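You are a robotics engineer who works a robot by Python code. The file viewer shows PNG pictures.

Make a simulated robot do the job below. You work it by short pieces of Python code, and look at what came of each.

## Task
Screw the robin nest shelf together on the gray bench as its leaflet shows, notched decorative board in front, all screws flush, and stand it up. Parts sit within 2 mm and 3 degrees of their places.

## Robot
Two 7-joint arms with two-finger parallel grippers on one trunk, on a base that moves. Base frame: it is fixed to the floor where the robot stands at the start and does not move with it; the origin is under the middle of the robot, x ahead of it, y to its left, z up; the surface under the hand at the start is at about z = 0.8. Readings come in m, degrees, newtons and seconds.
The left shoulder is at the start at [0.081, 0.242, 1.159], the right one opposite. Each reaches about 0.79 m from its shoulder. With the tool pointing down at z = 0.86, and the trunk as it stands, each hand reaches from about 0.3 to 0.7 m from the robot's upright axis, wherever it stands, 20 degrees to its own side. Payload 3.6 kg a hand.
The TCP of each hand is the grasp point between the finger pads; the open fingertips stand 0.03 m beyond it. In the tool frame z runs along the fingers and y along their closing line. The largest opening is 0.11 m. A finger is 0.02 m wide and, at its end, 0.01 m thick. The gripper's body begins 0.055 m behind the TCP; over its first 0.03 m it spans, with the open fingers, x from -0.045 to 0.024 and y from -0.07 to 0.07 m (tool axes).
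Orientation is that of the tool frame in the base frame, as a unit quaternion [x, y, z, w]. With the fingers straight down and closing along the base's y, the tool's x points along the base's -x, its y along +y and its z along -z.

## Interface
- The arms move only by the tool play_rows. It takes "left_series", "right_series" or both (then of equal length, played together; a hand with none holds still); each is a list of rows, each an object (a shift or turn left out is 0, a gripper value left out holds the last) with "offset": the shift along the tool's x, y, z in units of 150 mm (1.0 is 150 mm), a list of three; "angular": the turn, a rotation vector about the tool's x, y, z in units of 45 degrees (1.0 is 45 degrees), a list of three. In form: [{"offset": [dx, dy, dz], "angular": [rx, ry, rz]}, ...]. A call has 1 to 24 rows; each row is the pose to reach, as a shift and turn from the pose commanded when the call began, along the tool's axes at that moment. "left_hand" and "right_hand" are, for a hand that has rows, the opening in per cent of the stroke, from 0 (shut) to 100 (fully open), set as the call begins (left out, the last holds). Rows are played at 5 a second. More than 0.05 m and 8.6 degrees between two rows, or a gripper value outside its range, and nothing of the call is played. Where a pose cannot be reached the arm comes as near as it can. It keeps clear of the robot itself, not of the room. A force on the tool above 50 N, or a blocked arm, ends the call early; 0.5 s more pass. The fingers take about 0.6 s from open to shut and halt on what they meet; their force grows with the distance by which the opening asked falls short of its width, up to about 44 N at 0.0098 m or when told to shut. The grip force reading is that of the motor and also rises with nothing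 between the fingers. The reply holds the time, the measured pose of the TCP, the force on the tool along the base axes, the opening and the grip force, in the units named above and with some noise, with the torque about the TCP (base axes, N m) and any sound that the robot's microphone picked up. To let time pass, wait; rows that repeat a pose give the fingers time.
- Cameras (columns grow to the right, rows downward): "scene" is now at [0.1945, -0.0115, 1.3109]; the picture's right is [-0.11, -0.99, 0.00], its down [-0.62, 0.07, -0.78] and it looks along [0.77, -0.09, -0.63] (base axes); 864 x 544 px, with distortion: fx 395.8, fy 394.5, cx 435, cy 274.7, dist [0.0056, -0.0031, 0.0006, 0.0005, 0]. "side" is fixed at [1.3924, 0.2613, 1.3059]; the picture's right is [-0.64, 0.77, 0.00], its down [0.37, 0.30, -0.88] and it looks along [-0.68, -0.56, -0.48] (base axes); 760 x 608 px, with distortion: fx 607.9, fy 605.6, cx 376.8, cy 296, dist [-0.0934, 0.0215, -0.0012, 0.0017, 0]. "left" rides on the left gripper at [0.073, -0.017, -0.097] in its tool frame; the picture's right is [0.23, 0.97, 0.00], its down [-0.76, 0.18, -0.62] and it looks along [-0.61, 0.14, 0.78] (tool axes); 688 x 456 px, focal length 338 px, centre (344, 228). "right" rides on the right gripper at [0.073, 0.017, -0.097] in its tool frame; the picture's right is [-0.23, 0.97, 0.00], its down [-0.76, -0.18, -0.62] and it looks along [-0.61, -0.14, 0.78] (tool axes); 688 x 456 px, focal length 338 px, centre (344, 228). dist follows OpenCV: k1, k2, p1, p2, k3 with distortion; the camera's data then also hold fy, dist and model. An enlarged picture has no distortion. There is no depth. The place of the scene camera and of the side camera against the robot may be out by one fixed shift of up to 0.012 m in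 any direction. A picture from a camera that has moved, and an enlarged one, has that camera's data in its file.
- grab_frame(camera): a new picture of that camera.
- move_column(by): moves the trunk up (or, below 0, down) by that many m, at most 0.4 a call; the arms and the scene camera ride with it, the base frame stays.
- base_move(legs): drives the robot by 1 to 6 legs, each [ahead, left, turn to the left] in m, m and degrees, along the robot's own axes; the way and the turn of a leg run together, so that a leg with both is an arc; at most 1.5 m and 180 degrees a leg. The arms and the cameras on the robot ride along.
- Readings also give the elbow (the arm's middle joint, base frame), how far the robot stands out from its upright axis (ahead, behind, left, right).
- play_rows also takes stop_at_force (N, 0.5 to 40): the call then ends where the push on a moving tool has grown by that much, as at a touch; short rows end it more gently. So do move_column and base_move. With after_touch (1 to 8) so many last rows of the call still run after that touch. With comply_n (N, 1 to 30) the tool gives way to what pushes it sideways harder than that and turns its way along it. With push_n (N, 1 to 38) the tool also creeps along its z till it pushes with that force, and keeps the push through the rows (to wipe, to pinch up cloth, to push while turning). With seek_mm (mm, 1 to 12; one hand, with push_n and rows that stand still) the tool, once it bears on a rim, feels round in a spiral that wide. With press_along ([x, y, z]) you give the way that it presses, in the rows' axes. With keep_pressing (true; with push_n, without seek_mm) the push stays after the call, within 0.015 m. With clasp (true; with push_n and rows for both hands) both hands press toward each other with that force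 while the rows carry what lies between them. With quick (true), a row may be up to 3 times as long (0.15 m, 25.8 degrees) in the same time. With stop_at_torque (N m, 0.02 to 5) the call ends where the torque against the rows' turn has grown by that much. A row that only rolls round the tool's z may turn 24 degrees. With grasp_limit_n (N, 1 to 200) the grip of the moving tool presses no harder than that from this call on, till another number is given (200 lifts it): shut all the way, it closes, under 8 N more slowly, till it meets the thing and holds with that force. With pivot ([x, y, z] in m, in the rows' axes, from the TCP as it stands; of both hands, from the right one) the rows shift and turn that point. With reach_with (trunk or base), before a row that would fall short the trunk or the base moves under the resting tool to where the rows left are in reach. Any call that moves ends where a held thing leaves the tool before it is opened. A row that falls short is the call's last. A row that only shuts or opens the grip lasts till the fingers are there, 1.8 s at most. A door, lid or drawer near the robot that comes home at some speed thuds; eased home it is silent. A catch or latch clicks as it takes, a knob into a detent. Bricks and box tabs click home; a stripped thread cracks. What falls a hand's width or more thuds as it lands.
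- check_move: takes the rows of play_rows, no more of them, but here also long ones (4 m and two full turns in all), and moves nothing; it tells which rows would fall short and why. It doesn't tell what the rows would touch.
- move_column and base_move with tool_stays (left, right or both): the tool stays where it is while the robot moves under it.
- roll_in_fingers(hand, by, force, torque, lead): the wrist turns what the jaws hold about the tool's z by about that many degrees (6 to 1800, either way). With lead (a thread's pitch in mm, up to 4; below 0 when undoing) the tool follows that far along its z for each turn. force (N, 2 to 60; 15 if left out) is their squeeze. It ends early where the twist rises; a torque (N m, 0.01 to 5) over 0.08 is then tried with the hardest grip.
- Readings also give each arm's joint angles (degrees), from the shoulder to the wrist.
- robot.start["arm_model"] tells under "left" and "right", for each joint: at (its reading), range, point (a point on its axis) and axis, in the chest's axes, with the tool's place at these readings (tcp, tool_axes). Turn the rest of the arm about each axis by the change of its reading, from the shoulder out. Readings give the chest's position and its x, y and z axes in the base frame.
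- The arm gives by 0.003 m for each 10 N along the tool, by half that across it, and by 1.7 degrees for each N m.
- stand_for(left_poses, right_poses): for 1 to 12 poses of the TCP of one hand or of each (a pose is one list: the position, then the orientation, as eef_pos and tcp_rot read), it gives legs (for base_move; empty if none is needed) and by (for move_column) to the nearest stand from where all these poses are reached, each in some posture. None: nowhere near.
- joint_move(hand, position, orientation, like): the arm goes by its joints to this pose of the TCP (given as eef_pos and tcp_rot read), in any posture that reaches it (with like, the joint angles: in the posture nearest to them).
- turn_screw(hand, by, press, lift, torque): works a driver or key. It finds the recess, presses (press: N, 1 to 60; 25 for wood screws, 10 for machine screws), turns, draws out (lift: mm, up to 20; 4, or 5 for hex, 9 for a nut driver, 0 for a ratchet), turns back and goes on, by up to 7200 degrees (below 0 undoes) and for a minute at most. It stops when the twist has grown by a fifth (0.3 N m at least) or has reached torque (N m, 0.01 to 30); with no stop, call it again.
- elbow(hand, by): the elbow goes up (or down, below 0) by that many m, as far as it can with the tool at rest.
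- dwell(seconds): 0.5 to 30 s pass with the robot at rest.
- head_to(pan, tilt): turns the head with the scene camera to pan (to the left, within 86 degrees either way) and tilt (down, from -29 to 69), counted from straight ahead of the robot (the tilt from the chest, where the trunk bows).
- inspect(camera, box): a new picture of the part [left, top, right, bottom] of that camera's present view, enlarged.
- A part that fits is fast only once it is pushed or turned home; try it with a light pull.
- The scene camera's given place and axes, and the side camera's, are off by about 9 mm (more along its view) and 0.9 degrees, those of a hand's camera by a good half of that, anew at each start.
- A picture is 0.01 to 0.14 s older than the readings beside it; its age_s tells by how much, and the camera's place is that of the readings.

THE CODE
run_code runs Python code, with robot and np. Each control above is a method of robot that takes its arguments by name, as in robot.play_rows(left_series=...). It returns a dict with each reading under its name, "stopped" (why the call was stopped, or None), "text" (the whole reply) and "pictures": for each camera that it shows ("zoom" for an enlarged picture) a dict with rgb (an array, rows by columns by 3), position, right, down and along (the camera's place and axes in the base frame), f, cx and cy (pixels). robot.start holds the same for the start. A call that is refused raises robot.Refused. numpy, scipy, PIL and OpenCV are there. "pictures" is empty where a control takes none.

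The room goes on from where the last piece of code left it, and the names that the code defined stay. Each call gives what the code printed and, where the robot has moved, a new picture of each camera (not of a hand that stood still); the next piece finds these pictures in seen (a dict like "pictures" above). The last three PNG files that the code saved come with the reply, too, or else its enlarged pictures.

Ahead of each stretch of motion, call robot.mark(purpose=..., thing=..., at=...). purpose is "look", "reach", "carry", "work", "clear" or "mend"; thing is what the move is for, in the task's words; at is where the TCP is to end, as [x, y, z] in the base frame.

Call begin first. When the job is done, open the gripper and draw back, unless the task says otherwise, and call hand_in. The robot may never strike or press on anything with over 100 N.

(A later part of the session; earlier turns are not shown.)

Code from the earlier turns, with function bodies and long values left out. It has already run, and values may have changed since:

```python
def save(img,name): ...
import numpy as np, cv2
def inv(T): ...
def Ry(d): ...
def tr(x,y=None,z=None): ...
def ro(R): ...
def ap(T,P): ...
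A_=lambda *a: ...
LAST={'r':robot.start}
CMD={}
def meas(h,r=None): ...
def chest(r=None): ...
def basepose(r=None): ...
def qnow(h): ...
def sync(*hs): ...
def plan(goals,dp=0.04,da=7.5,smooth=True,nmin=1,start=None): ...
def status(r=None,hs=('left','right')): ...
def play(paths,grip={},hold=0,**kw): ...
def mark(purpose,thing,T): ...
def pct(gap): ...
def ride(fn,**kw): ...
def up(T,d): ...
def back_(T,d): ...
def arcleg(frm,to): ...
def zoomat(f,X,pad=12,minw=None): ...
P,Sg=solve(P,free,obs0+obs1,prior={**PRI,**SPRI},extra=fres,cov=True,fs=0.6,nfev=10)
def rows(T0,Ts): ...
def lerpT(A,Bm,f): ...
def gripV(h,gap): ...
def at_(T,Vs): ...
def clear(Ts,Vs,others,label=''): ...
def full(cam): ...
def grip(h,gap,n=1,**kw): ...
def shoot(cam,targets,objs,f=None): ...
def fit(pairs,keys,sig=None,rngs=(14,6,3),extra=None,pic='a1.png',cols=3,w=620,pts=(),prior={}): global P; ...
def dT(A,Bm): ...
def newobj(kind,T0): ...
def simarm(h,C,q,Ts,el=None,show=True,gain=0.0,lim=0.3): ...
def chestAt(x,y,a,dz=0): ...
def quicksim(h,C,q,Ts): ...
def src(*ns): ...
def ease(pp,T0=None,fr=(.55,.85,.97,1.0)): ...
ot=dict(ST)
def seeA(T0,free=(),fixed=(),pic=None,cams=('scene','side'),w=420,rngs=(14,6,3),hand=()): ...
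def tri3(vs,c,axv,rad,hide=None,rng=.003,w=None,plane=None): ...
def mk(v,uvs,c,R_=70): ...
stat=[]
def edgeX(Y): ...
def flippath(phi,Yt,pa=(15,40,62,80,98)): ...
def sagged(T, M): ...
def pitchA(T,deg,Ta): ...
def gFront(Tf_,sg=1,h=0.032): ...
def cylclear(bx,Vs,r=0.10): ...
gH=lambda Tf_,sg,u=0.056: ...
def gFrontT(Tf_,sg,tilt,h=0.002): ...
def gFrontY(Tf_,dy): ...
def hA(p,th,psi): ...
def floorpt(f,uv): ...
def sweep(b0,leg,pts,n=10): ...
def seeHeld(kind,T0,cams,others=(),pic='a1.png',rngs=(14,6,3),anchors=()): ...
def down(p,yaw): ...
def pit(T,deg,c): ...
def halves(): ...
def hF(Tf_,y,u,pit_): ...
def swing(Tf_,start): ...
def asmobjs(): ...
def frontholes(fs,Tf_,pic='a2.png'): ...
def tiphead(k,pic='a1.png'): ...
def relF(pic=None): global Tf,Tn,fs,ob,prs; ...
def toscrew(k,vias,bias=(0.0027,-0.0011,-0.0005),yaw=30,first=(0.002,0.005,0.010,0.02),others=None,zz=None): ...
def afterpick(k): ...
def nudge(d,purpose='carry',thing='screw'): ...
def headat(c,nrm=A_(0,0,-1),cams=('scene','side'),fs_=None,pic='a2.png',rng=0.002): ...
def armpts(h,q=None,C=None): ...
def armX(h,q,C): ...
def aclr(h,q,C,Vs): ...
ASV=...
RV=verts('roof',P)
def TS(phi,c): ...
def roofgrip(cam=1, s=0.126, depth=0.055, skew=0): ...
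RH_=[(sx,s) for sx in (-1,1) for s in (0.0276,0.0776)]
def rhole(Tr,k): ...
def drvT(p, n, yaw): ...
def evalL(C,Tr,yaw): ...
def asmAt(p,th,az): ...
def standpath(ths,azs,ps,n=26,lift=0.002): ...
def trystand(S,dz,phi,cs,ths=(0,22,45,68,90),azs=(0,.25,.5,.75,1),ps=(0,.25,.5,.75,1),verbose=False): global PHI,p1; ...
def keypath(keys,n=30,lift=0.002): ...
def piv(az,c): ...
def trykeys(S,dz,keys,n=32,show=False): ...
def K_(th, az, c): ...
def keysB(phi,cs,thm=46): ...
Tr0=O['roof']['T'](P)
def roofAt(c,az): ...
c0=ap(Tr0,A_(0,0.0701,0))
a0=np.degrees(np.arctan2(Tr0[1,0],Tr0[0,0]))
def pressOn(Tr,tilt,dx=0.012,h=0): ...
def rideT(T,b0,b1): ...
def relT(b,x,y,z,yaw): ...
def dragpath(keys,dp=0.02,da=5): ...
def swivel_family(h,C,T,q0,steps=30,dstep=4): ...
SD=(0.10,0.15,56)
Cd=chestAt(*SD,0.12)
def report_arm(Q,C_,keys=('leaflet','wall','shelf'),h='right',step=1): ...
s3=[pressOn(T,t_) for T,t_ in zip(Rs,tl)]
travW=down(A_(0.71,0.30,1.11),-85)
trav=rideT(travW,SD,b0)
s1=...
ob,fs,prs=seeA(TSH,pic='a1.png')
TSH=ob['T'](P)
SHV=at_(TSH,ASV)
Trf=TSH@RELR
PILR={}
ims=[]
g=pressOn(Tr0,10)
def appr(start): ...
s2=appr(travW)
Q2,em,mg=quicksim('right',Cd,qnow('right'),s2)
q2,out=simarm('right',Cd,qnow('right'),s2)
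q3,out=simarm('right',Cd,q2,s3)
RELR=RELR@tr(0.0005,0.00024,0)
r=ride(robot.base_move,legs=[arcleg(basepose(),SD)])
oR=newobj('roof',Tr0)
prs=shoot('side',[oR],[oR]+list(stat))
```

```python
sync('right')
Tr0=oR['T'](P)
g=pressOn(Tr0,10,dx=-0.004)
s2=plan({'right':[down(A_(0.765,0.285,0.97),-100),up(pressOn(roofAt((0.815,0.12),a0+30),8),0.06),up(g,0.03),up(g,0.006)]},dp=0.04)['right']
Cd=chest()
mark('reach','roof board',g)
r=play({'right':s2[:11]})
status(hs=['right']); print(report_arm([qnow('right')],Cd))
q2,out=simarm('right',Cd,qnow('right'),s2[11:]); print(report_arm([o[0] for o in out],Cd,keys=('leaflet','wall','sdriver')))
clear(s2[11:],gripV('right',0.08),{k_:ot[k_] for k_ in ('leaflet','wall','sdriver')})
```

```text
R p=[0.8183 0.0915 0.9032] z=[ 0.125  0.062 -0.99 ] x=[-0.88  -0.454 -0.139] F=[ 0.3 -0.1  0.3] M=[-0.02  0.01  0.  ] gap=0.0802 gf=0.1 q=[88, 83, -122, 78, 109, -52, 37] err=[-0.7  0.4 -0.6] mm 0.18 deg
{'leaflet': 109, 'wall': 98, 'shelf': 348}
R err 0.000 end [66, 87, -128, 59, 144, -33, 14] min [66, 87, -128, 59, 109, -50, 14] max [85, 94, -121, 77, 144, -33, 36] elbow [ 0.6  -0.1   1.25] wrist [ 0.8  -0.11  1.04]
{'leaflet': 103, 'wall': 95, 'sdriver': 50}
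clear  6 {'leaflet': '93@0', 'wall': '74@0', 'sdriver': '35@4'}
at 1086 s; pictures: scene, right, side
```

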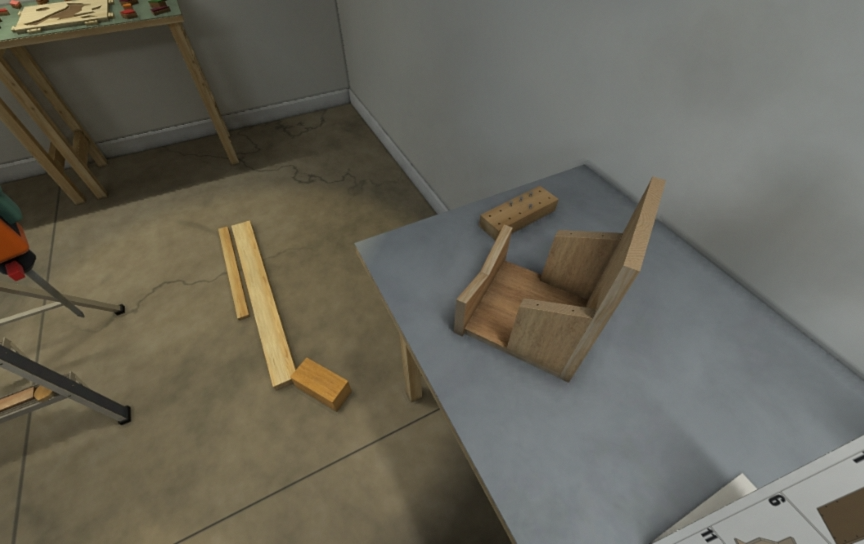

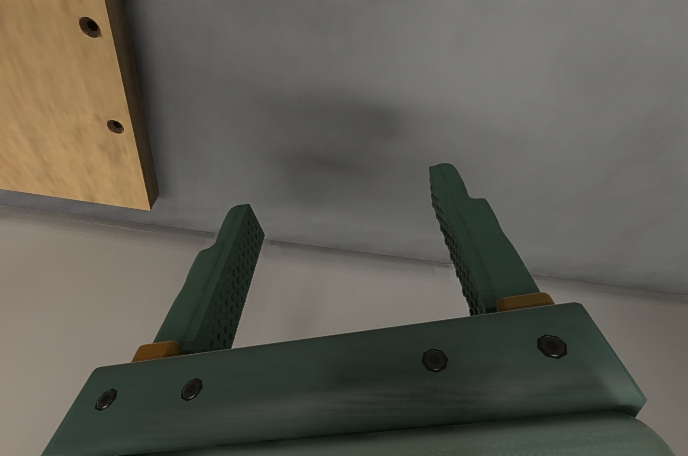

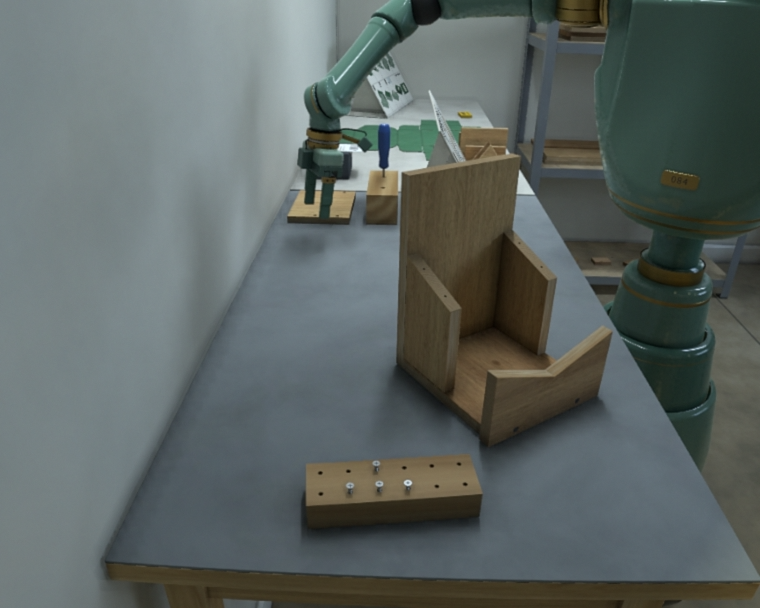

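```python
r=play({'right':ease(s2[11:],fr=(0.7,1.0))})
status(hs=['right'])
r=play({'right':[up(g,0.002),up(g,-0.002),up(g,-0.005)]},stop_at_force=5)
status(hs=['right']); print((meas('right')[2,3]-g[2,3])*1000, report_arm([qnow('right')],Cd,keys=('leaflet','wall','sdriver')))
R0=CMD['right']
dragkeys=[((c0[0],c0[1]),a0,10),((0.830,0.05),a0,10),((0.817,0.22),a0+5,10),((0.785,0.322),a0+40,8),((0.745,0.325),a0+76,4),((0.715,0.318),a0+90,2)]
Rs,tl=dragpath(dragkeys,dp=0.016,da=4.5)
off=R0[2,3]-g[2,3]
s3=[up(pressOn(T,t_,dx=-0.004),off) for T,t_ in zip(Rs,tl)]
print(len(s3)); q3,out=simarm('right',Cd,qnow('right'),s3); print([round(1e3*aclr('right',o[0],Cd,ot['leaflet'])) for o in out])
```

```text
R p=[ 0.8317 -0.1071  0.8523] z=[ 0.177  0.001 -0.984] x=[-0.984  0.    -0.177] F=[-0.3  0.1 -0.5] M=[ 0.01 -0.02 -0.02] gap=0.0802 gf=0.1 q=[73, 87, -134, 59, 144, -32, 14] err=[ 1.   0.1 -0.3] mm 0.23 deg
STOPPED: stopped in row 3 (right hand): the force on the tool changed by as much as was asked; the commanded pose now lies on the row's line, as far along as the tool got
  > stopped in row 3 (right hand): the force on the tool changed by as much as was asked; the commanded pose now lies on the row's line, as far along as the tool got
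 R p=[ 0.833  -0.107   0.8482] z=[ 0.177  0.001 -0.984] x=[-0.984  0.    -0.177] F=[0.4 1.1 0.5] M=[-0.04  0.01 -0.02] gap=0.0802 gf=0.0 q=[71, 86, -134, 58, 147, -32, 12] err=[0. 0. 0.] mm 0.00 deg
1.6107928605472166 {'leaflet': 104, 'wall': 95, 'sdriver': 51}
40
R err 0.000 end [69, 53, -99, 70, 103, -66, 4] min [67, 49, -128, 55, 100, -66, 4] max [72, 86, -98, 70, 139, -32, 75] elbow [0.63 0.08 1.19] wrist [0.71 0.31 1.04]
[100, 98, 96, 93, 92, 90, 88, 86, 85, 84, 82, 81, 80, 79, 78, 76, 75, 74, 72, 70, 69, 67, 66, 65, 64, 63, 63, 62, 61, 60, 59, 58, 57, 56, 55, 53, 51, 47, 42, 36]
at 1089 s; pictures: scene, right, side
```

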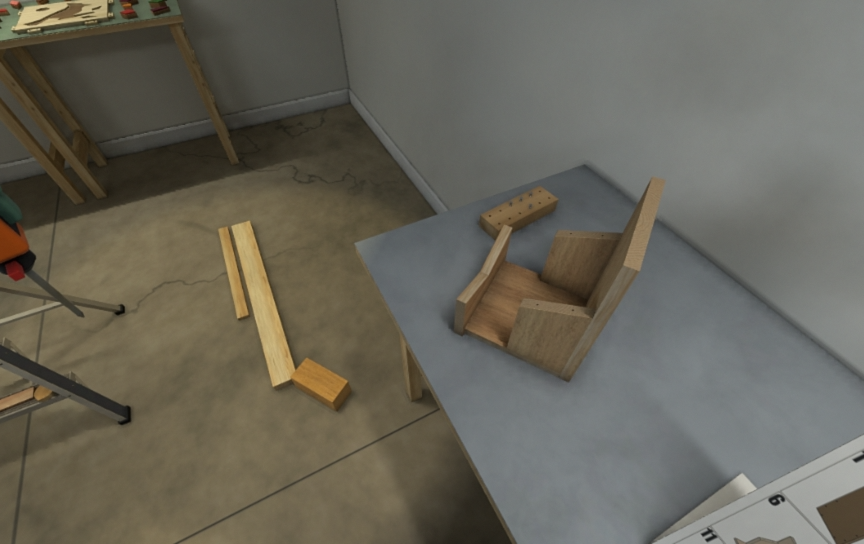

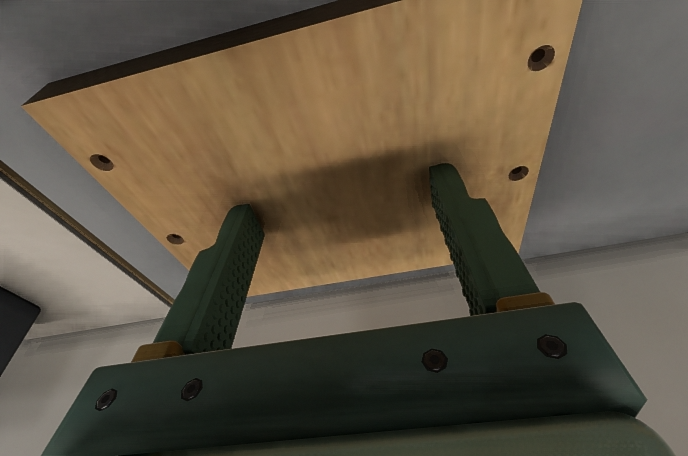

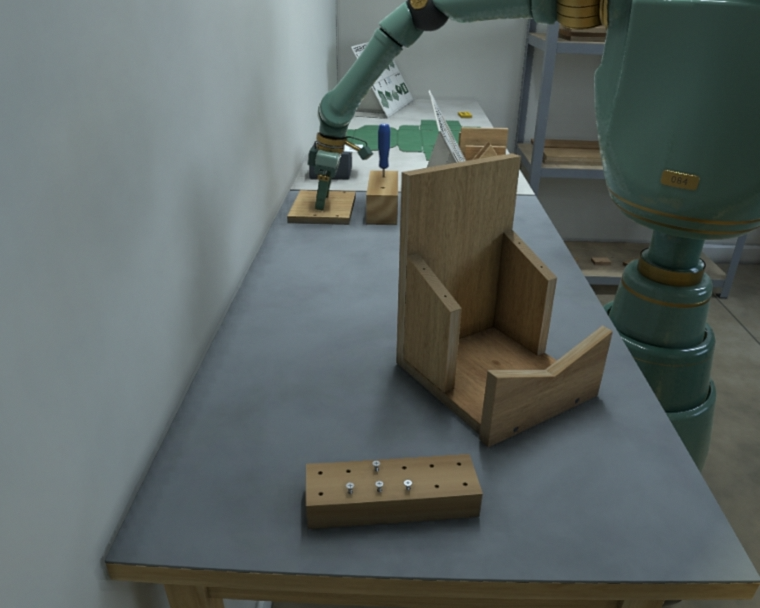

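```python
def dragseg(nom0,noms,push=18):
    ds=CMD['right'].copy()
    pp=[ds@inv(nom0)@T for T in noms]
    mark('work','roof board',pp[-1])
    r=play({'right':pp},push_n=push,press_along=[float(x) for x in ds[:3,:3].T@A_(0,0,-1)])
    status(hs=['right']); return r
def seeRoof(T0,cams=('side','right'),pic='a1.png',others=()):
    o=newobj('roof',T0); fs_={c:full(c) for c in cams}; prs=[]
    allo=[o]+asmobjs()+list(stat)
    for c in cams: prs+=shoot(c,[o],allo,fs_[c])
    fit(prs,[o['key']],sig=A_(0.01,0.01,0.0003,0.001,0.001,0.08),pic=pic,w=600,rngs=(25,12,5,3))
    T=o['T'](P); print('roof centre',ap(T,A_(0,0.0701,0)).round(4),'az %.1f'%np.degrees(np.arctan2(T[1,0],T[0,0])),'vs expected',dT(T,T0))
    return o,T
nom0=up(g,off)
r=dragseg(nom0,s3[:20])
print(report_arm([qnow('right')],Cd))
oR,Trn=seeRoof(Rs[19])
```

```text
R p=[0.8155 0.2108 0.848 ] z=[ 0.173  0.014 -0.985] x=[-0.982 -0.067 -0.174] F=[ 0.5 -5.1 17.5] M=[-0.19  0.06 -0.05] gap=0.0801 gf=0.0 q=[84, 58, -132, 63, 112, -44, 71] err=[0. 0. 0.] mm 0.00 deg
{'leaflet': 74, 'wall': 108, 'shelf': 237}
si:250/0.11 ri:226/0.07
  shot204_right [ 0.3 -0.7  0.8  1.   1.9 -2.7] +- [0.5 0.2 0.2 1.2 1.4 1. ]
  roof_154 [ 1.45 -8.52 -0.02  0.45 -0.05 -3.22] +- [0.06 0.35 0.16 0.38 0.62 0.49]
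roof centre [0.8201 0.1983 0.7983] az -86.1 vs expected dp [ 1.43 -8.29 -0.03] mm, dr [ 0.03 -0.   -0.18] deg
at 1093 s; pictures: scene, right, side, a1.png
```

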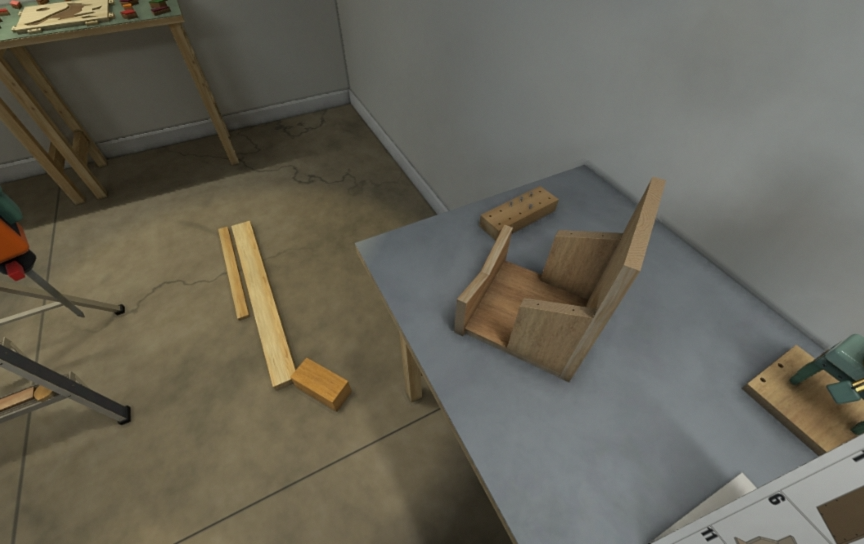

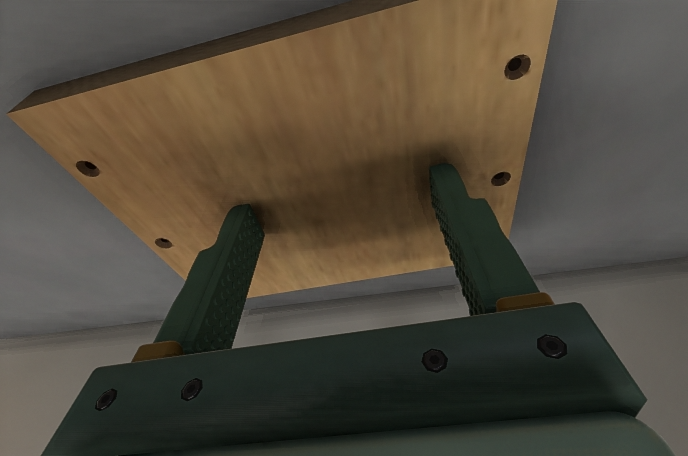

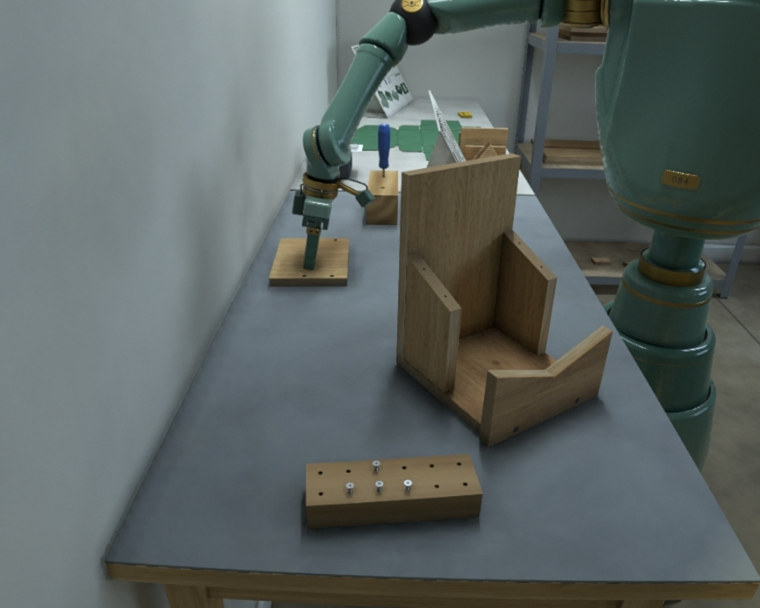

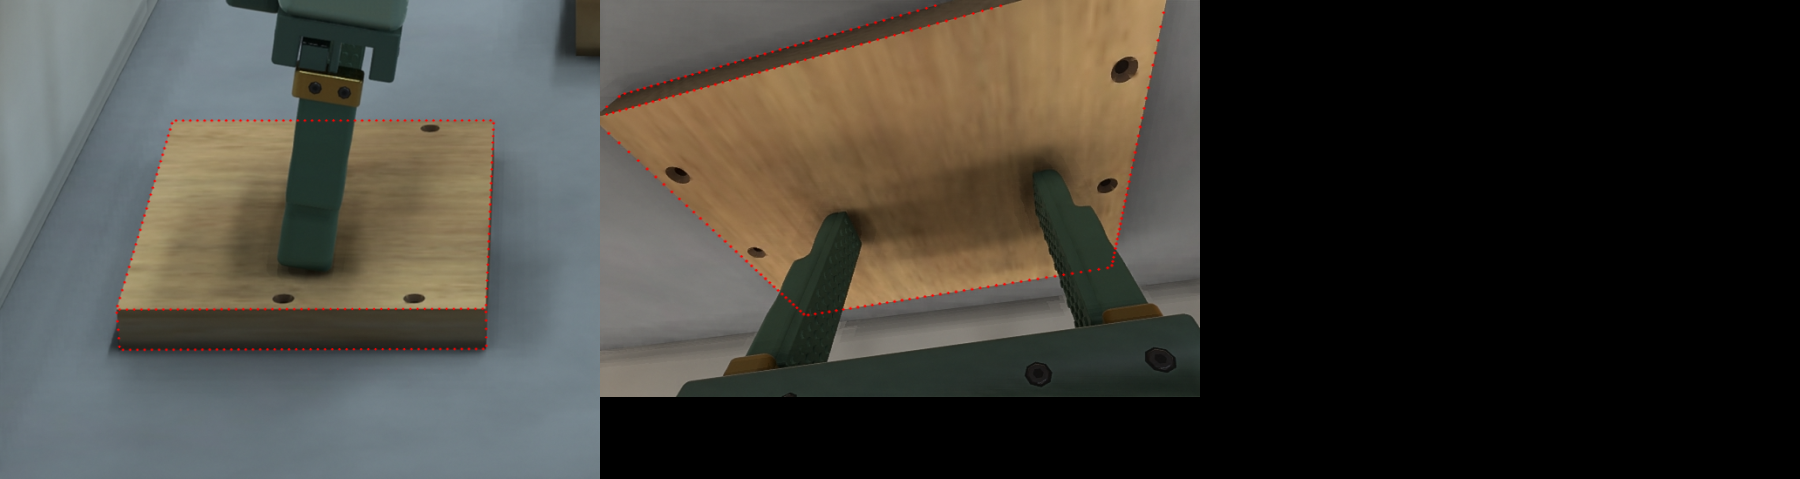

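```python
cc=ap(Trn,A_(0,0.0701,0)); an=np.degrees(np.arctan2(Trn[1,0],Trn[0,0]))
GP=inv(Trn)@CMD['right']; print(GP[:3,3])
keysD=[((cc[0],cc[1]),an,10),((0.805,0.29),an+18,10),((0.775,0.338),an+50,10),((0.715,0.348),-5,10),((0.66,0.338),0,10),((0.612,0.325),0,10)]
RsD,tlD=dragpath(keysD,dp=0.016,da=4.5)
def leanfix(T,f): # lean over from -roof y to +roof y
    return T@tr(0,0,0.03)@ro(Ry(f))@tr(0,0,-0.03)
for sgn in (1,-1):
    sD=[leanfix(T@GP,sgn*14*min(1,(i+1)/20)) for i,T in enumerate(RsD)]
    print(sgn,sD[-1][:3,2])
sD=[leanfix(T@GP,14*min(1,(i+1)/20)) for i,T in enumerate(RsD)]
if sD[-1][1,2]>0.1: sD=[leanfix(T@GP,-14*min(1,(i+1)/20)) for i,T in enumerate(RsD)]
print(len(sD)); qD,out=simarm('right',Cd,qnow('right'),sD); QD=[o[0] for o in out]; print([round(1e3*aclr('right',x,Cd,ot['leaflet'])) for x in QD],report_arm(QD,Cd))
clear(sD,gripV('right',0.08),{k_:ot[k_] for k_ in ('leaflet','wall','shelf')})
clear(RsD,[RV],{k_:ot[k_] for k_ in ('wall','leaflet','shelf')})
def press2(Tr,dx=0.0,rel=-20,h=0):
    tip=ap(Tr,A_(dx,0.0701,0.0172+h)); az=np.degrees(np.arctan2(Tr[1,0],Tr[0,0]))
    return down(tip+A_(0,0,0.03),az+rel)
keysE=[((0.612,0.325),0,0),((0.55,0.31),0,0),((0.46,0.31),0,0),((0.385,0.315),12,0),((0.338,0.31),35,0)]
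RsE,_=dragpath(keysE,dp=0.016,da=4.5)
clear(RsE,[RV],{k_:ot[k_] for k_ in ('leaflet','shelf')})
sE=[press2(T) for T in RsE]
clear(sE,gripV('right',0.08),{k_:ot[k_] for k_ in ('leaflet','shelf')})
GR=roofgrip(-1,s=0.127,depth=0.068,skew=8)
Tpk=RsE[-1]; gpk=Tpk@GR
print('finger tips X',[ap(gpk,A_(x,0,0.03))[0] for x in (-0.01,0.01)],edgeX(0.35))
Trf=TSH@RELR
for S3 in [(0.075,0.56,5),(0.06,0.56,-3),(0.042,0.533,-9)]:
    C3=chestAt(*S3,0.12)
    trv=down(A_(0.62,0.335,1.11),-70)
    Qa,em,mg=quicksim('right',Cd,qD,plan({'right':[trv]},start={'right':sD[-1]})['right'])
    t3=rideT(trv,basepose(),S3)
    pa=plan({'right':[up(press2(RsD[-1]),0.12),press2(RsD[-1])]},start={'right':t3})['right']
    print(S3,t3[:3,3].round(3)); qa,out=simarm('right',C3,Qa[-1],pa); print('  ',report_arm([o[0] for o in out],C3))
    qe,out=simarm('right',C3,qa,sE); print('  ',report_arm([o[0] for o in out],C3))
    ps=plan({'right':[up(sE[-1],0.03),lerpT(up(sE[-1],0.06),up(back_(gpk,0.10),0.06),0.55),up(back_(gpk,0.085),0.012),back_(gpk,0.05),gpk]},start={'right':sE[-1]})['right']
    qs,out=simarm('right',C3,qe,ps); print('  ',report_arm([o[0] for o in out],C3,keys=('leaflet','bench')),len(ps),'trunk',round(1e3*min(cylclear(S3,at_(T,gripV('right',0.05))) for T in ps[::2])))
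    pc=plan({'right':[up(gpk,0.05),TSH@tr(-0.19,0.03,0.06)@RELR@GR,TSH@tr(0,0.02,0.035)@RELR@GR,Trf@GR]},start={'right':gpk})['right']
    qc,out=simarm('right',C3,qs,pc); print('  ',report_arm([o[0] for o in out],C3,keys=('leaflet','bench','shelf')),len(pc),'trunk',round(1e3*min(cylclear(S3,at_(T,gripV('right',0.05))) for T in pc[::2])))
    print('   L',evalL(C3,Trf,30))
```

```text
[-0.0128  0.0663  0.0497]
1 [-0.0014 -0.0695 -0.9976]
-1 [-0.0015  0.407  -0.9134]
27
R err 0.000 end [75, 49, -109, 89, 96, -71, 32] min [73, 40, -126, 42, 96, -72, 10] max [82, 57, -104, 89, 119, -47, 69] elbow [0.63 0.11 1.2 ] wrist [0.6  0.34 1.04]
[76, 77, 78, 78, 78, 78, 77, 75, 73, 72, 69, 67, 66, 65, 64, 63, 61, 59, 56, 53, 49, 43, 35, 29, 23, 18, 14] {'leaflet': 14, 'wall': 108, 'shelf': 67}
clear  27 {'leaflet': '30@26', 'wall': '88@6', 'shelf': '44@26'}
clear  27 {'wall': '35@7', 'leaflet': '50@26', 'shelf': '31@26'}
clear  20 {'leaflet': '35@4', 'shelf': '26@12'}
clear  20 {'leaflet': '36@5', 'shelf': '42@4'}
finger tips X [np.float64(0.28059054028029196), np.float64(0.2896703502750829)] 0.29837051
(0.075, 0.56, 5) [0.545 0.272 1.11 ]
R err 0.000 end [65, 37, -87, 68, 96, -81, -98] min [65, 37, -101, 68, 96, -106, -98] max [106, 61, -87, 105, 129, -81, 16] elbow [0.39 0.18 1.15] wrist [0.61 0.32 1.04]
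   {'leaflet': 60, 'wall': 278, 'shelf': 41}
R err 0.000 end [52, 66, -100, 129, 64, -78, -92] min [52, 40, -100, 73, 64, -80, -96] max [65, 66, -88, 129, 95, -78, -73] elbow [0.28 0.06 1.17] wrist [0.34 0.31 1.04]
   {'leaflet': 57, 'wall': 293, 'shelf': 36}
R err 0.000 end [2, 49, -97, 85, -76, -104, 86] min [-7, 49, -110, 80, -86, -115, -92] max [54, 89, -96, 138, 67, -26, 94] elbow [0.15 0.11 1.06] wrist [0.09 0.24 0.81]
   {'leaflet': 193, 'bench': 158} 19 trunk 144
R err 0.000 end [27, 31, -89, 106, -56, -74, 16] min [3, 30, -103, 96, -77, -103, 6] max [27, 61, -89, 130, -51, -74, 80] elbow [0.26 0.2  1.02] wrist [0.28 0.47 0.93]
   {'leaflet': 188, 'bench': 35, 'shelf': 70} 13 trunk -22
   L (0, [(0, 25, np.float64(0.38)), (0, 18, np.float64(0.34)), (0, 25, np.float64(0.46)), (0, 25, np.float64(0.43))], array([ 85.,  28., -76., 101., 109., -96., -54.]))
(0.06, 0.56, -3) [0.485 0.209 1.11 ]
R err 0.000 end [67, 19, -83, 47, 96, -83, -109] min [67, 19, -101, 47, 96, -106, -109] max [106, 59, -83, 104, 129, -83, 17] elbow [0.36 0.23 1.14] wrist [0.61 0.32 1.04]
   {'leaflet': 70, 'wall': 278, 'shelf': 36}
R err 0.000 end [55, 56, -97, 121, 72, -83, -100] min [55, 23, -97, 55, 72, -84, -105] max [66, 56, -84, 121, 95, -83, -79] elbow [0.23 0.07 1.15] wrist [0.34 0.31 1.04]
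   {'leaflet': 57, 'wall': 293, 'shelf': 31}
R err 0.000 end [-8, 49, -71, 86, -104, -77, 84] min [-17, 49, -96, 84, -105, -89, -100] max [58, 85, -70, 134, 76, -17, 90] elbow [0.04 0.1  1.06] wrist [0.09 0.24 0.81]
   {'leaflet': 193, 'bench': 160} 19 trunk 151
R err 0.000 end [10, 20, -64, 100, -79, -40, 3] min [-13, 19, -71, 97, -102, -74, -12] max [10, 60, -64, 131, -69, -40, 78] elbow [0.13 0.23 0.98] wrist [0.28 0.47 0.93]
   {'leaflet': 240, 'bench': 31, 'shelf': 70} 13 trunk -15
   L (0, [(0, 24, np.float64(0.36)), (0, 14, np.float64(0.32)), (0, 24, np.float64(0.44)), (0, 24, np.float64(0.41))], array([ 86.,  39., -77., 107., 109., -94., -52.]))
(0.042, 0.533, -9) [0.428 0.14  1.11 ]
R err 0.013 end [69, -9, -81, 6, 96, -79, -130] min [69, -9, -101, 6, 96, -107, -130] max [106, 57, -81, 103, 129, -79, 18] elbow [0.34 0.32 1.16] wrist [0.6  0.32 1.04]
   {'leaflet': 70, 'wall': 278, 'shelf': 21}
R err 1.091 end [168, -2, 3, 4, 122, -113, -170] min [78, -21, -72, 4, 105, -150, -170] max [168, -2, 3, 4, 159, -70, -170] elbow [0.11 0.29 1.59] wrist [0.2  0.29 1.86]
   {'leaflet': 190, 'wall': 267, 'shelf': 21}
R err 1.259 end [168, 26, -10, 4, 87, -28, -170] min [168, 0, -19, 4, 78, -108, -170] max [168, 55, 18, 4, 117, -28, -170] elbow [0.08 0.15 1.56] wrist [0.14 0.   1.8 ]
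   {'leaflet': 632, 'bench': 562} 19 trunk 134
R err 1.247 end [-30, -21, -145, 4, -162, 90, -170] min [-30, -21, -145, 4, -162, -108, -170] max [168, 87, 60, 4, 156, 162, -170] elbow [-0.11  0.44  1.06] wrist [-0.24  0.56  0.83]
   {'leaflet': 211, 'bench': -31, 'shelf': -10} 13 trunk -28
   L (0, [(0, 19, np.float64(0.34)), (0, 9, np.float64(0.29)), (0, 24, np.float64(0.43)), (0, 24, np.float64(0.39))], array([ 86.,  52., -76., 110., 111., -92., -56.]))
at 1093 s; pictures: none, as the robot has not moved
```

```python
r=dragseg(CMD['right'].copy(),sD[:19])
print(report_arm([qnow('right')],Cd))
oR,Trn=seeRoof(RsD[18],cams=('side','scene','right'))
Q_,em,mg=quicksim('right',Cd,qnow('right'),sD[19:]); print([round(1e3*aclr('right',x,Cd,ot['leaflet'])) for x in Q_],[ap(T,A_(0,0.07,0))[0].round(3) for T in RsD[19:]])
```

```text
STOPPED: stopped in row 2 (right hand): the force on the tool passed its limit at 78 N (the readings are from after the stop); the commanded pose is now the measured one
  > stops so far: 1, the hardest at 78 N
  > stopped in row 2 (right hand): the force on the tool passed its limit at 78 N (the readings are from after the stop); the commanded pose is now the measured one
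 R p=[0.8159 0.2184 0.8485] z=[ 0.173  0.012 -0.985] x=[-0.982 -0.08  -0.173] F=[0.8 0.2 2.5] M=[-0.07  0.    0.05] gap=0.0802 gf=0.1 q=[84, 57, -132, 63, 112, -44, 70] err=[0. 0. 0.] mm 0.00 deg
{'leaflet': 74, 'wall': 109, 'shelf': 232}
si:232/0.78 sc:40/0.20 ri:10/0.79
  shot205_scene [ 3.5  1.3  2.   0.9 -3.1 -1.4] +- [0.6 0.7 0.9 1.1 0.9 1.2]
  shot206_right [ 2.   0.  -0.6 -0.1  1.5 -0.2] +- [0.6 0.5 1.2 2.4 2.2 2.4]
  roof_155 [ 7.09  8.02 -1.59  1.29  0.39 10.6 ] +- [0.15 0.42 0.22 0.98 0.99 2.3 ]
roof centre [0.7357 0.3556 0.7967] az -7.9 vs expected dp [ 7.82  7.92 -1.68] mm, dr [0.07 0.02 0.61] deg
[66, 63, 57, 51, 45, 40, 36, 35] [np.float64(0.718), np.float64(0.705), np.float64(0.69), np.float64(0.673), np.float64(0.657), np.float64(0.642), np.float64(0.627), np.float64(0.612)]
at 1094 s; hardest force stop 78 N; pictures: scene, right, side, a1.png
```

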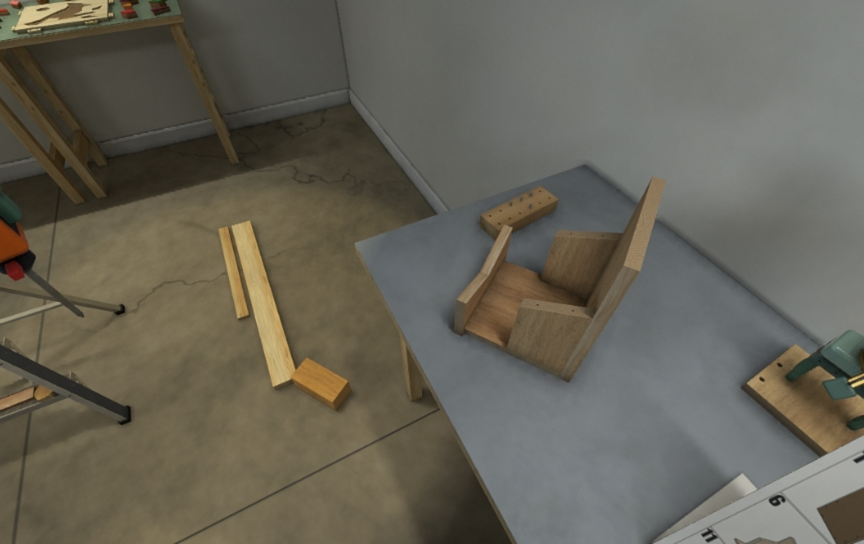

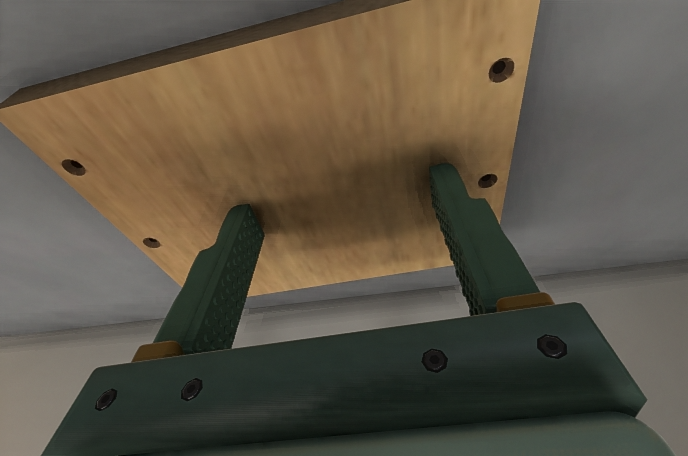

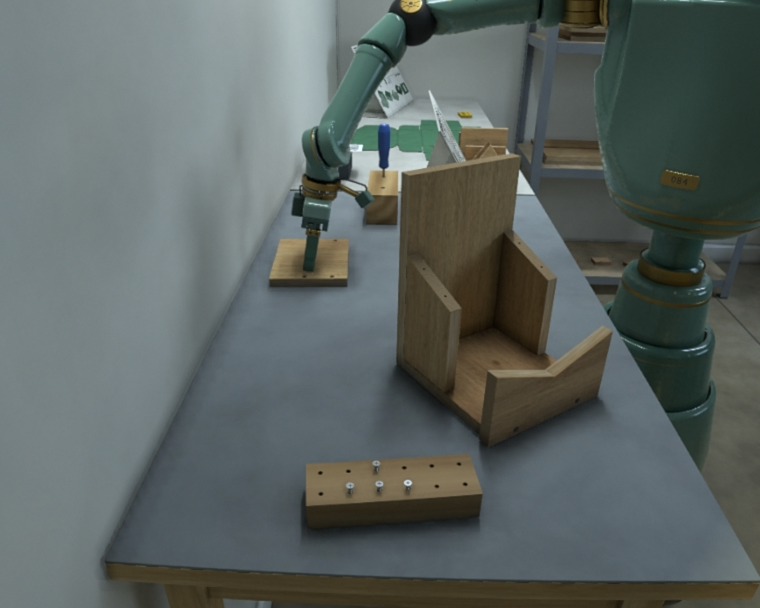

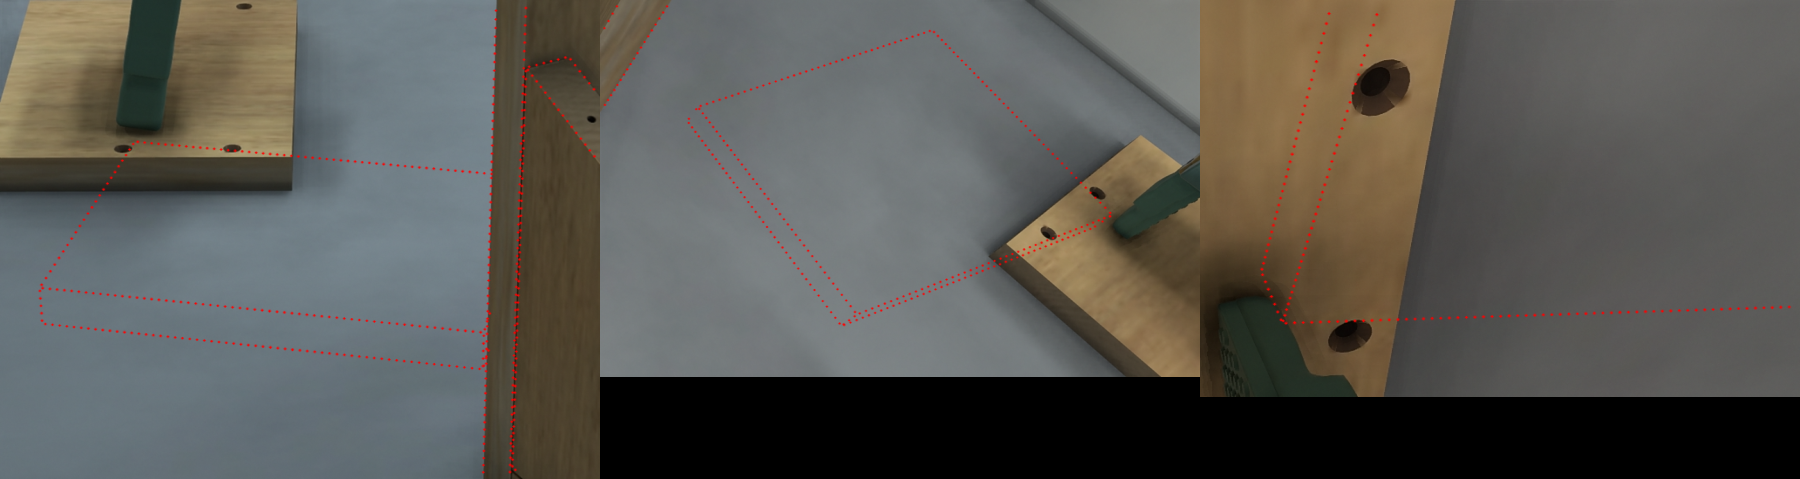

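```python
print(LAST['r']['text'])
T19=Rs[19]
Rprev=roofAt((cc[0],cc[1]),an)
for T in sD[:4]: print((T[:3,3]*1000).round(1),T[:3,2].round(3),T[:3,1].round(4))
print(GP)
src('rows'); src('took')
oR,Trn=seeRoof(Rprev,cams=('side','scene','right'))
```

```text
time_s: 1094.1
left_eef_pos: [0.4945, 0.4651, 1.1992]
left_tcp_rot: [0.896, 0.444, -0.001, 0.0]
left_wrist_force: [-0.1, 0.0, -3.8]
left_moment: [-0.02, -0.02, -0.01]
left_finger_gap: 0.0417
left_finger_force: 43.7
left_joint angles: [107.0, 85.9, -83.6, 115.1, 150.7, -136.5, -49.2]
left_elbow: [0.2377, 0.5612, 1.3027]
right_eef_pos: [0.6709, -0.5132, 0.8485]
right_tcp_rot: [0.403, 0.911, -0.036, 0.079]
right_wrist_force: [0.6, -0.5, 2.5]
right_moment: [-0.04, 0.06, 0.05]
right_finger_gap: 0.0802
right_finger_force: 0.1
right_joint angles: [84.5, 57.4, -131.7, 63.1, 111.5, -44.2, 70.5]
right_elbow: [0.4385, -0.4715, 1.234]
right joints allow a turn about the tool's z of: [100.0, -240.0]
trunk travel left (down, up): [-0.401, 0.362]
robot x, y, heading: [0.1793, 0.0097, 4.1]
stands out: [0.507, 0.326, 0.615, 0.598]
chest position: [0.205, 0.0095, 1.2868]
chest axes: [[0.9951, 0.0673, -0.0728], [-0.0675, 0.9977, -0.0002], [0.0727, 0.0051, 0.9973]]
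head pan, tilt: [7.9, 50.0]
stops so far: 1, the hardest at 78 N
stopped in row 2 (right hand): the force on the tool passed its limit at 78 N (the readings are from after the stop); the commanded pose is now the measured one
[813.3 229.7 848.1] [ 0.161  0.02  -0.987] [-0.1123  0.9937  0.0014]
[810.9 247.6 848.1] [ 0.148  0.025 -0.989] [-0.1599  0.9871  0.0014]
[808.1 264.1 848.2] [ 0.134  0.03  -0.99 ] [-0.2107  0.9776  0.0014]
[805.1 278.9 848.2] [ 0.121  0.035 -0.992] [-0.2642  0.9645  0.0014]
[[ 0.0003 -1.     -0.0015 -0.0128]
 [-0.9848 -0.0005  0.1739  0.0663]
 [-0.1739  0.0014 -0.9848  0.0497]
 [ 0.      0.      0.      1.    ]]
rows (T0, Ts) | L0 =>out np .zeros 3 (1) =>prev | Ts for =>T | inv T0 (1) T @ =>d logR d :3 :3 T2 [] (1) =>w np .linalg .norm w (1) =>n | n 1e-06 bool(>) if_false min w, w 1 2 np .pi * n / - * T2 prev T1 <c> make_function set_function_attribute8 ('key',) (2) =>w | w =>prev out .append d :3 3 T2 [] 0.15 / x L0 for =>x float x (1) app << END =>x np .degrees w (1) 45 / x L0 for =>x float x (1) app << END =>x ('offset', 'angular') bconst_key_map2 (1) ; << | END | out RET   {np .linalg .norm x prev - (1) RET}

took (r) | r LAST 'r' []= LOG .append r .items (0) k v bmap0 for un2 =>k, v k 'pictures' bool(!=) if_true << k, v map_add2 << END =>v =>k (1) ; | r 'stopped' [] if_false print 'STOPPED:' r 'stopped' [] (2) ; | r 'text' [] .split '\n' (1) for =>l | l .split ':' (1) 0 [] KNOWN contains_op1 if_true << 'joints allow' l contains_op1 if_true << print '  >' l (2) ; << | END | r RET 

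si:250/0.13 sc:135/0.06 ri:230/0.07
  shot205_scene [-0.2  0.5 -0.4  0.1 -0.2 -0.1] +- [0.6 0.8 0.8 0.9 0.8 0.9]
  shot206_right [ 0.3 -0.1 -1.   0.4 -0.7 -1.8] +- [0.4 0.2 0.2 1.1 1.4 0.9]
  roof_156 [-0.06  2.09 -0.1   0.83 -0.17  3.84] +- [0.06 0.33 0.15 0.38 0.59 0.46]
roof centre [0.8201 0.2004 0.7982] az -85.9 vs expected dp [-0.04  1.83 -0.12] mm, dr [ 0.05 -0.01  0.22] deg
at 1094 s; pictures: a1.png
```

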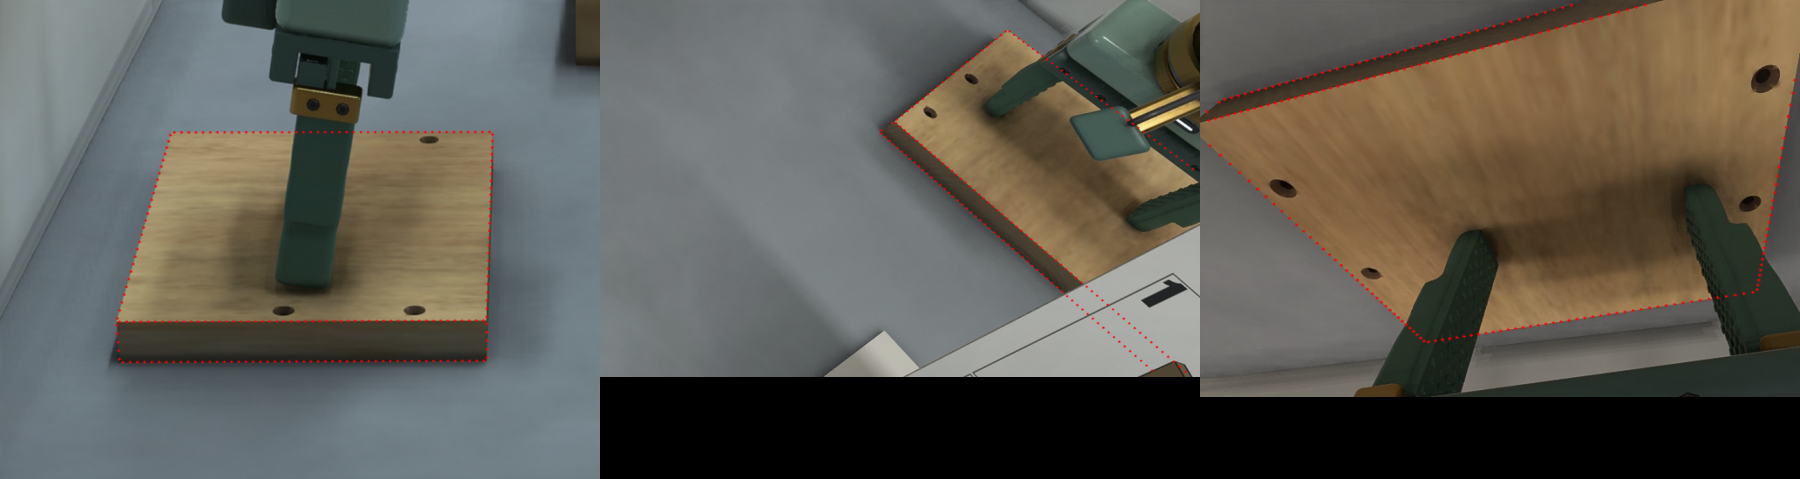

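```python
sync('right'); R0=CMD['right']
mark('work','roof board',up(R0,-0.004))
r=play({'right':[up(R0,-h_) for h_ in (0.0007,0.0014,0.0021,0.0028,0.0035,0.0035,0.0035)]})
status(hs=['right'])
```

```text
> left_mean force: [-0.16, -0.2, -2.73]
  > right_mean force: [-0.66, -0.14, 10.69]
  > stops so far: 1, the hardest at 78 N
 R p=[0.8157 0.2183 0.8484] z=[ 0.173  0.012 -0.985] x=[-0.982 -0.08  -0.173] F=[-0.3 -1.5 11.3] M=[-0.04  0.04 -0.01] gap=0.0801 gf=0.0 q=[81, 58, -126, 63, 109, -47, 71] err=[-0.2 -0.1  3.4] mm 0.00 deg
at 1096 s; pictures: scene, side
```

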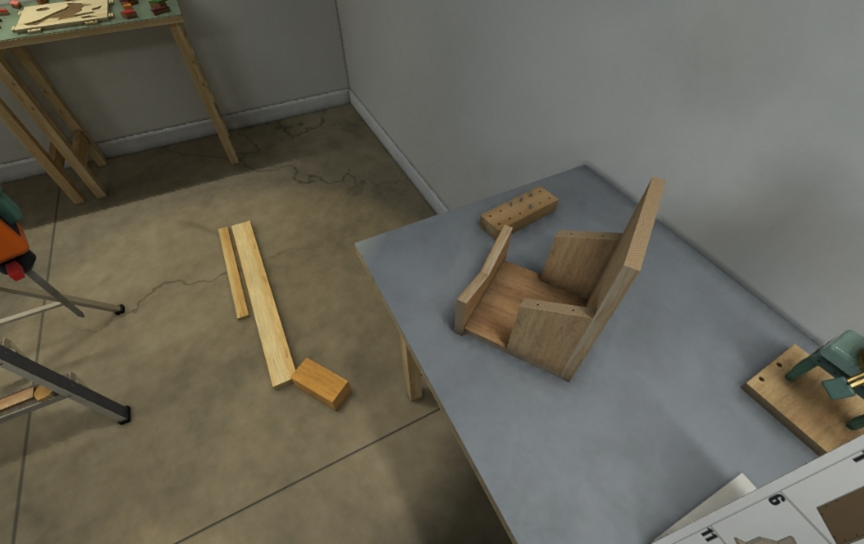

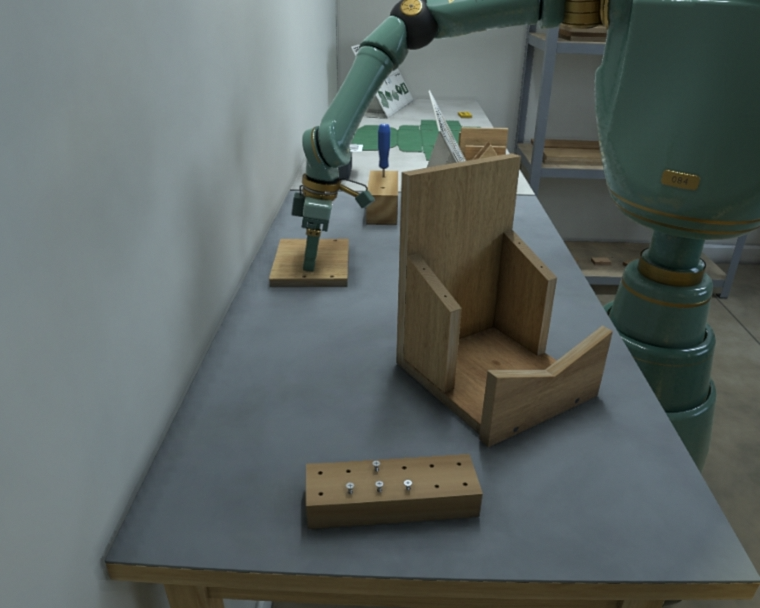

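```python
cc=ap(Trn,A_(0,0.0701,0)); an=np.degrees(np.arctan2(Trn[1,0],Trn[0,0]))
Trn=roofAt(cc,an)
GP=inv(Trn)@up(CMD['right'],-0.001)
keysD=[((cc[0],cc[1]),an,10),((0.805,0.29),an+18,10),((0.775,0.338),an+50,10),((0.715,0.346),-4,10),((0.685,0.340),1,10),((0.655,0.332),2,10)]
RsD,tlD=dragpath(keysD,dp=0.016,da=4.5)
sD=[leanfix(T@GP,14*min(1,(i+1)/20)) for i,T in enumerate(RsD)]
print(len(sD))
mark('work','roof board',sD[-1])
r=play({'right':sD[:12]},stop_at_force=25)
status(hs=['right']); print(report_arm([qnow('right')],Cd))
oR,Trn=seeRoof(RsD[11] if not r['stopped'] else meas('right')@inv(GP),cams=('side','scene','right'))
```

```text
24
STOPPED: stopped in row 2 (right hand): the force on the tool changed by as much as was asked; the commanded pose now lies on the row's line, as far along as the tool got
  > stops so far: 1, the hardest at 78 N
  > stopped in row 2 (right hand): the force on the tool changed by as much as was asked; the commanded pose now lies on the row's line, as far along as the tool got
 R p=[0.81   0.246  0.8498] z=[ 0.152  0.025 -0.988] x=[-0.976 -0.152 -0.154] F=[-0.7  0.1  4.4] M=[-0.01  0.06 -0.01] gap=0.0804 gf=0.0 q=[80, 55, -123, 59, 112, -49, 67] err=[0. 0. 0.] mm 0.00 deg
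{'leaflet': 75, 'wall': 109, 'shelf': 210}
si:249/0.96 sc:82/0.25 ri:171/0.16
  shot207_scene [-1.9  3.9 -0.  -2.7 -1.6  6.6] +- [0.6 0.7 0.9 1.1 1.  1. ]
  shot208_right [ 0.9  2.7 -3.4  5.3 -2.   2.9] +- [0.6 0.3 0.2 1.4 1.5 1. ]
  roof_157 [  4.35 -15.68  -2.14   0.98  -8.63 -66.28] +- [0.08 0.44 0.21 0.47 0.65 0.62]
roof centre [0.819  0.2127 0.8019] az -85.5 vs expected dp [  3.9  -11.04  -2.75] mm, dr [ 0.06 -0.49 -3.8 ] deg
at 1098 s; pictures: scene, right, side, a1.png
```

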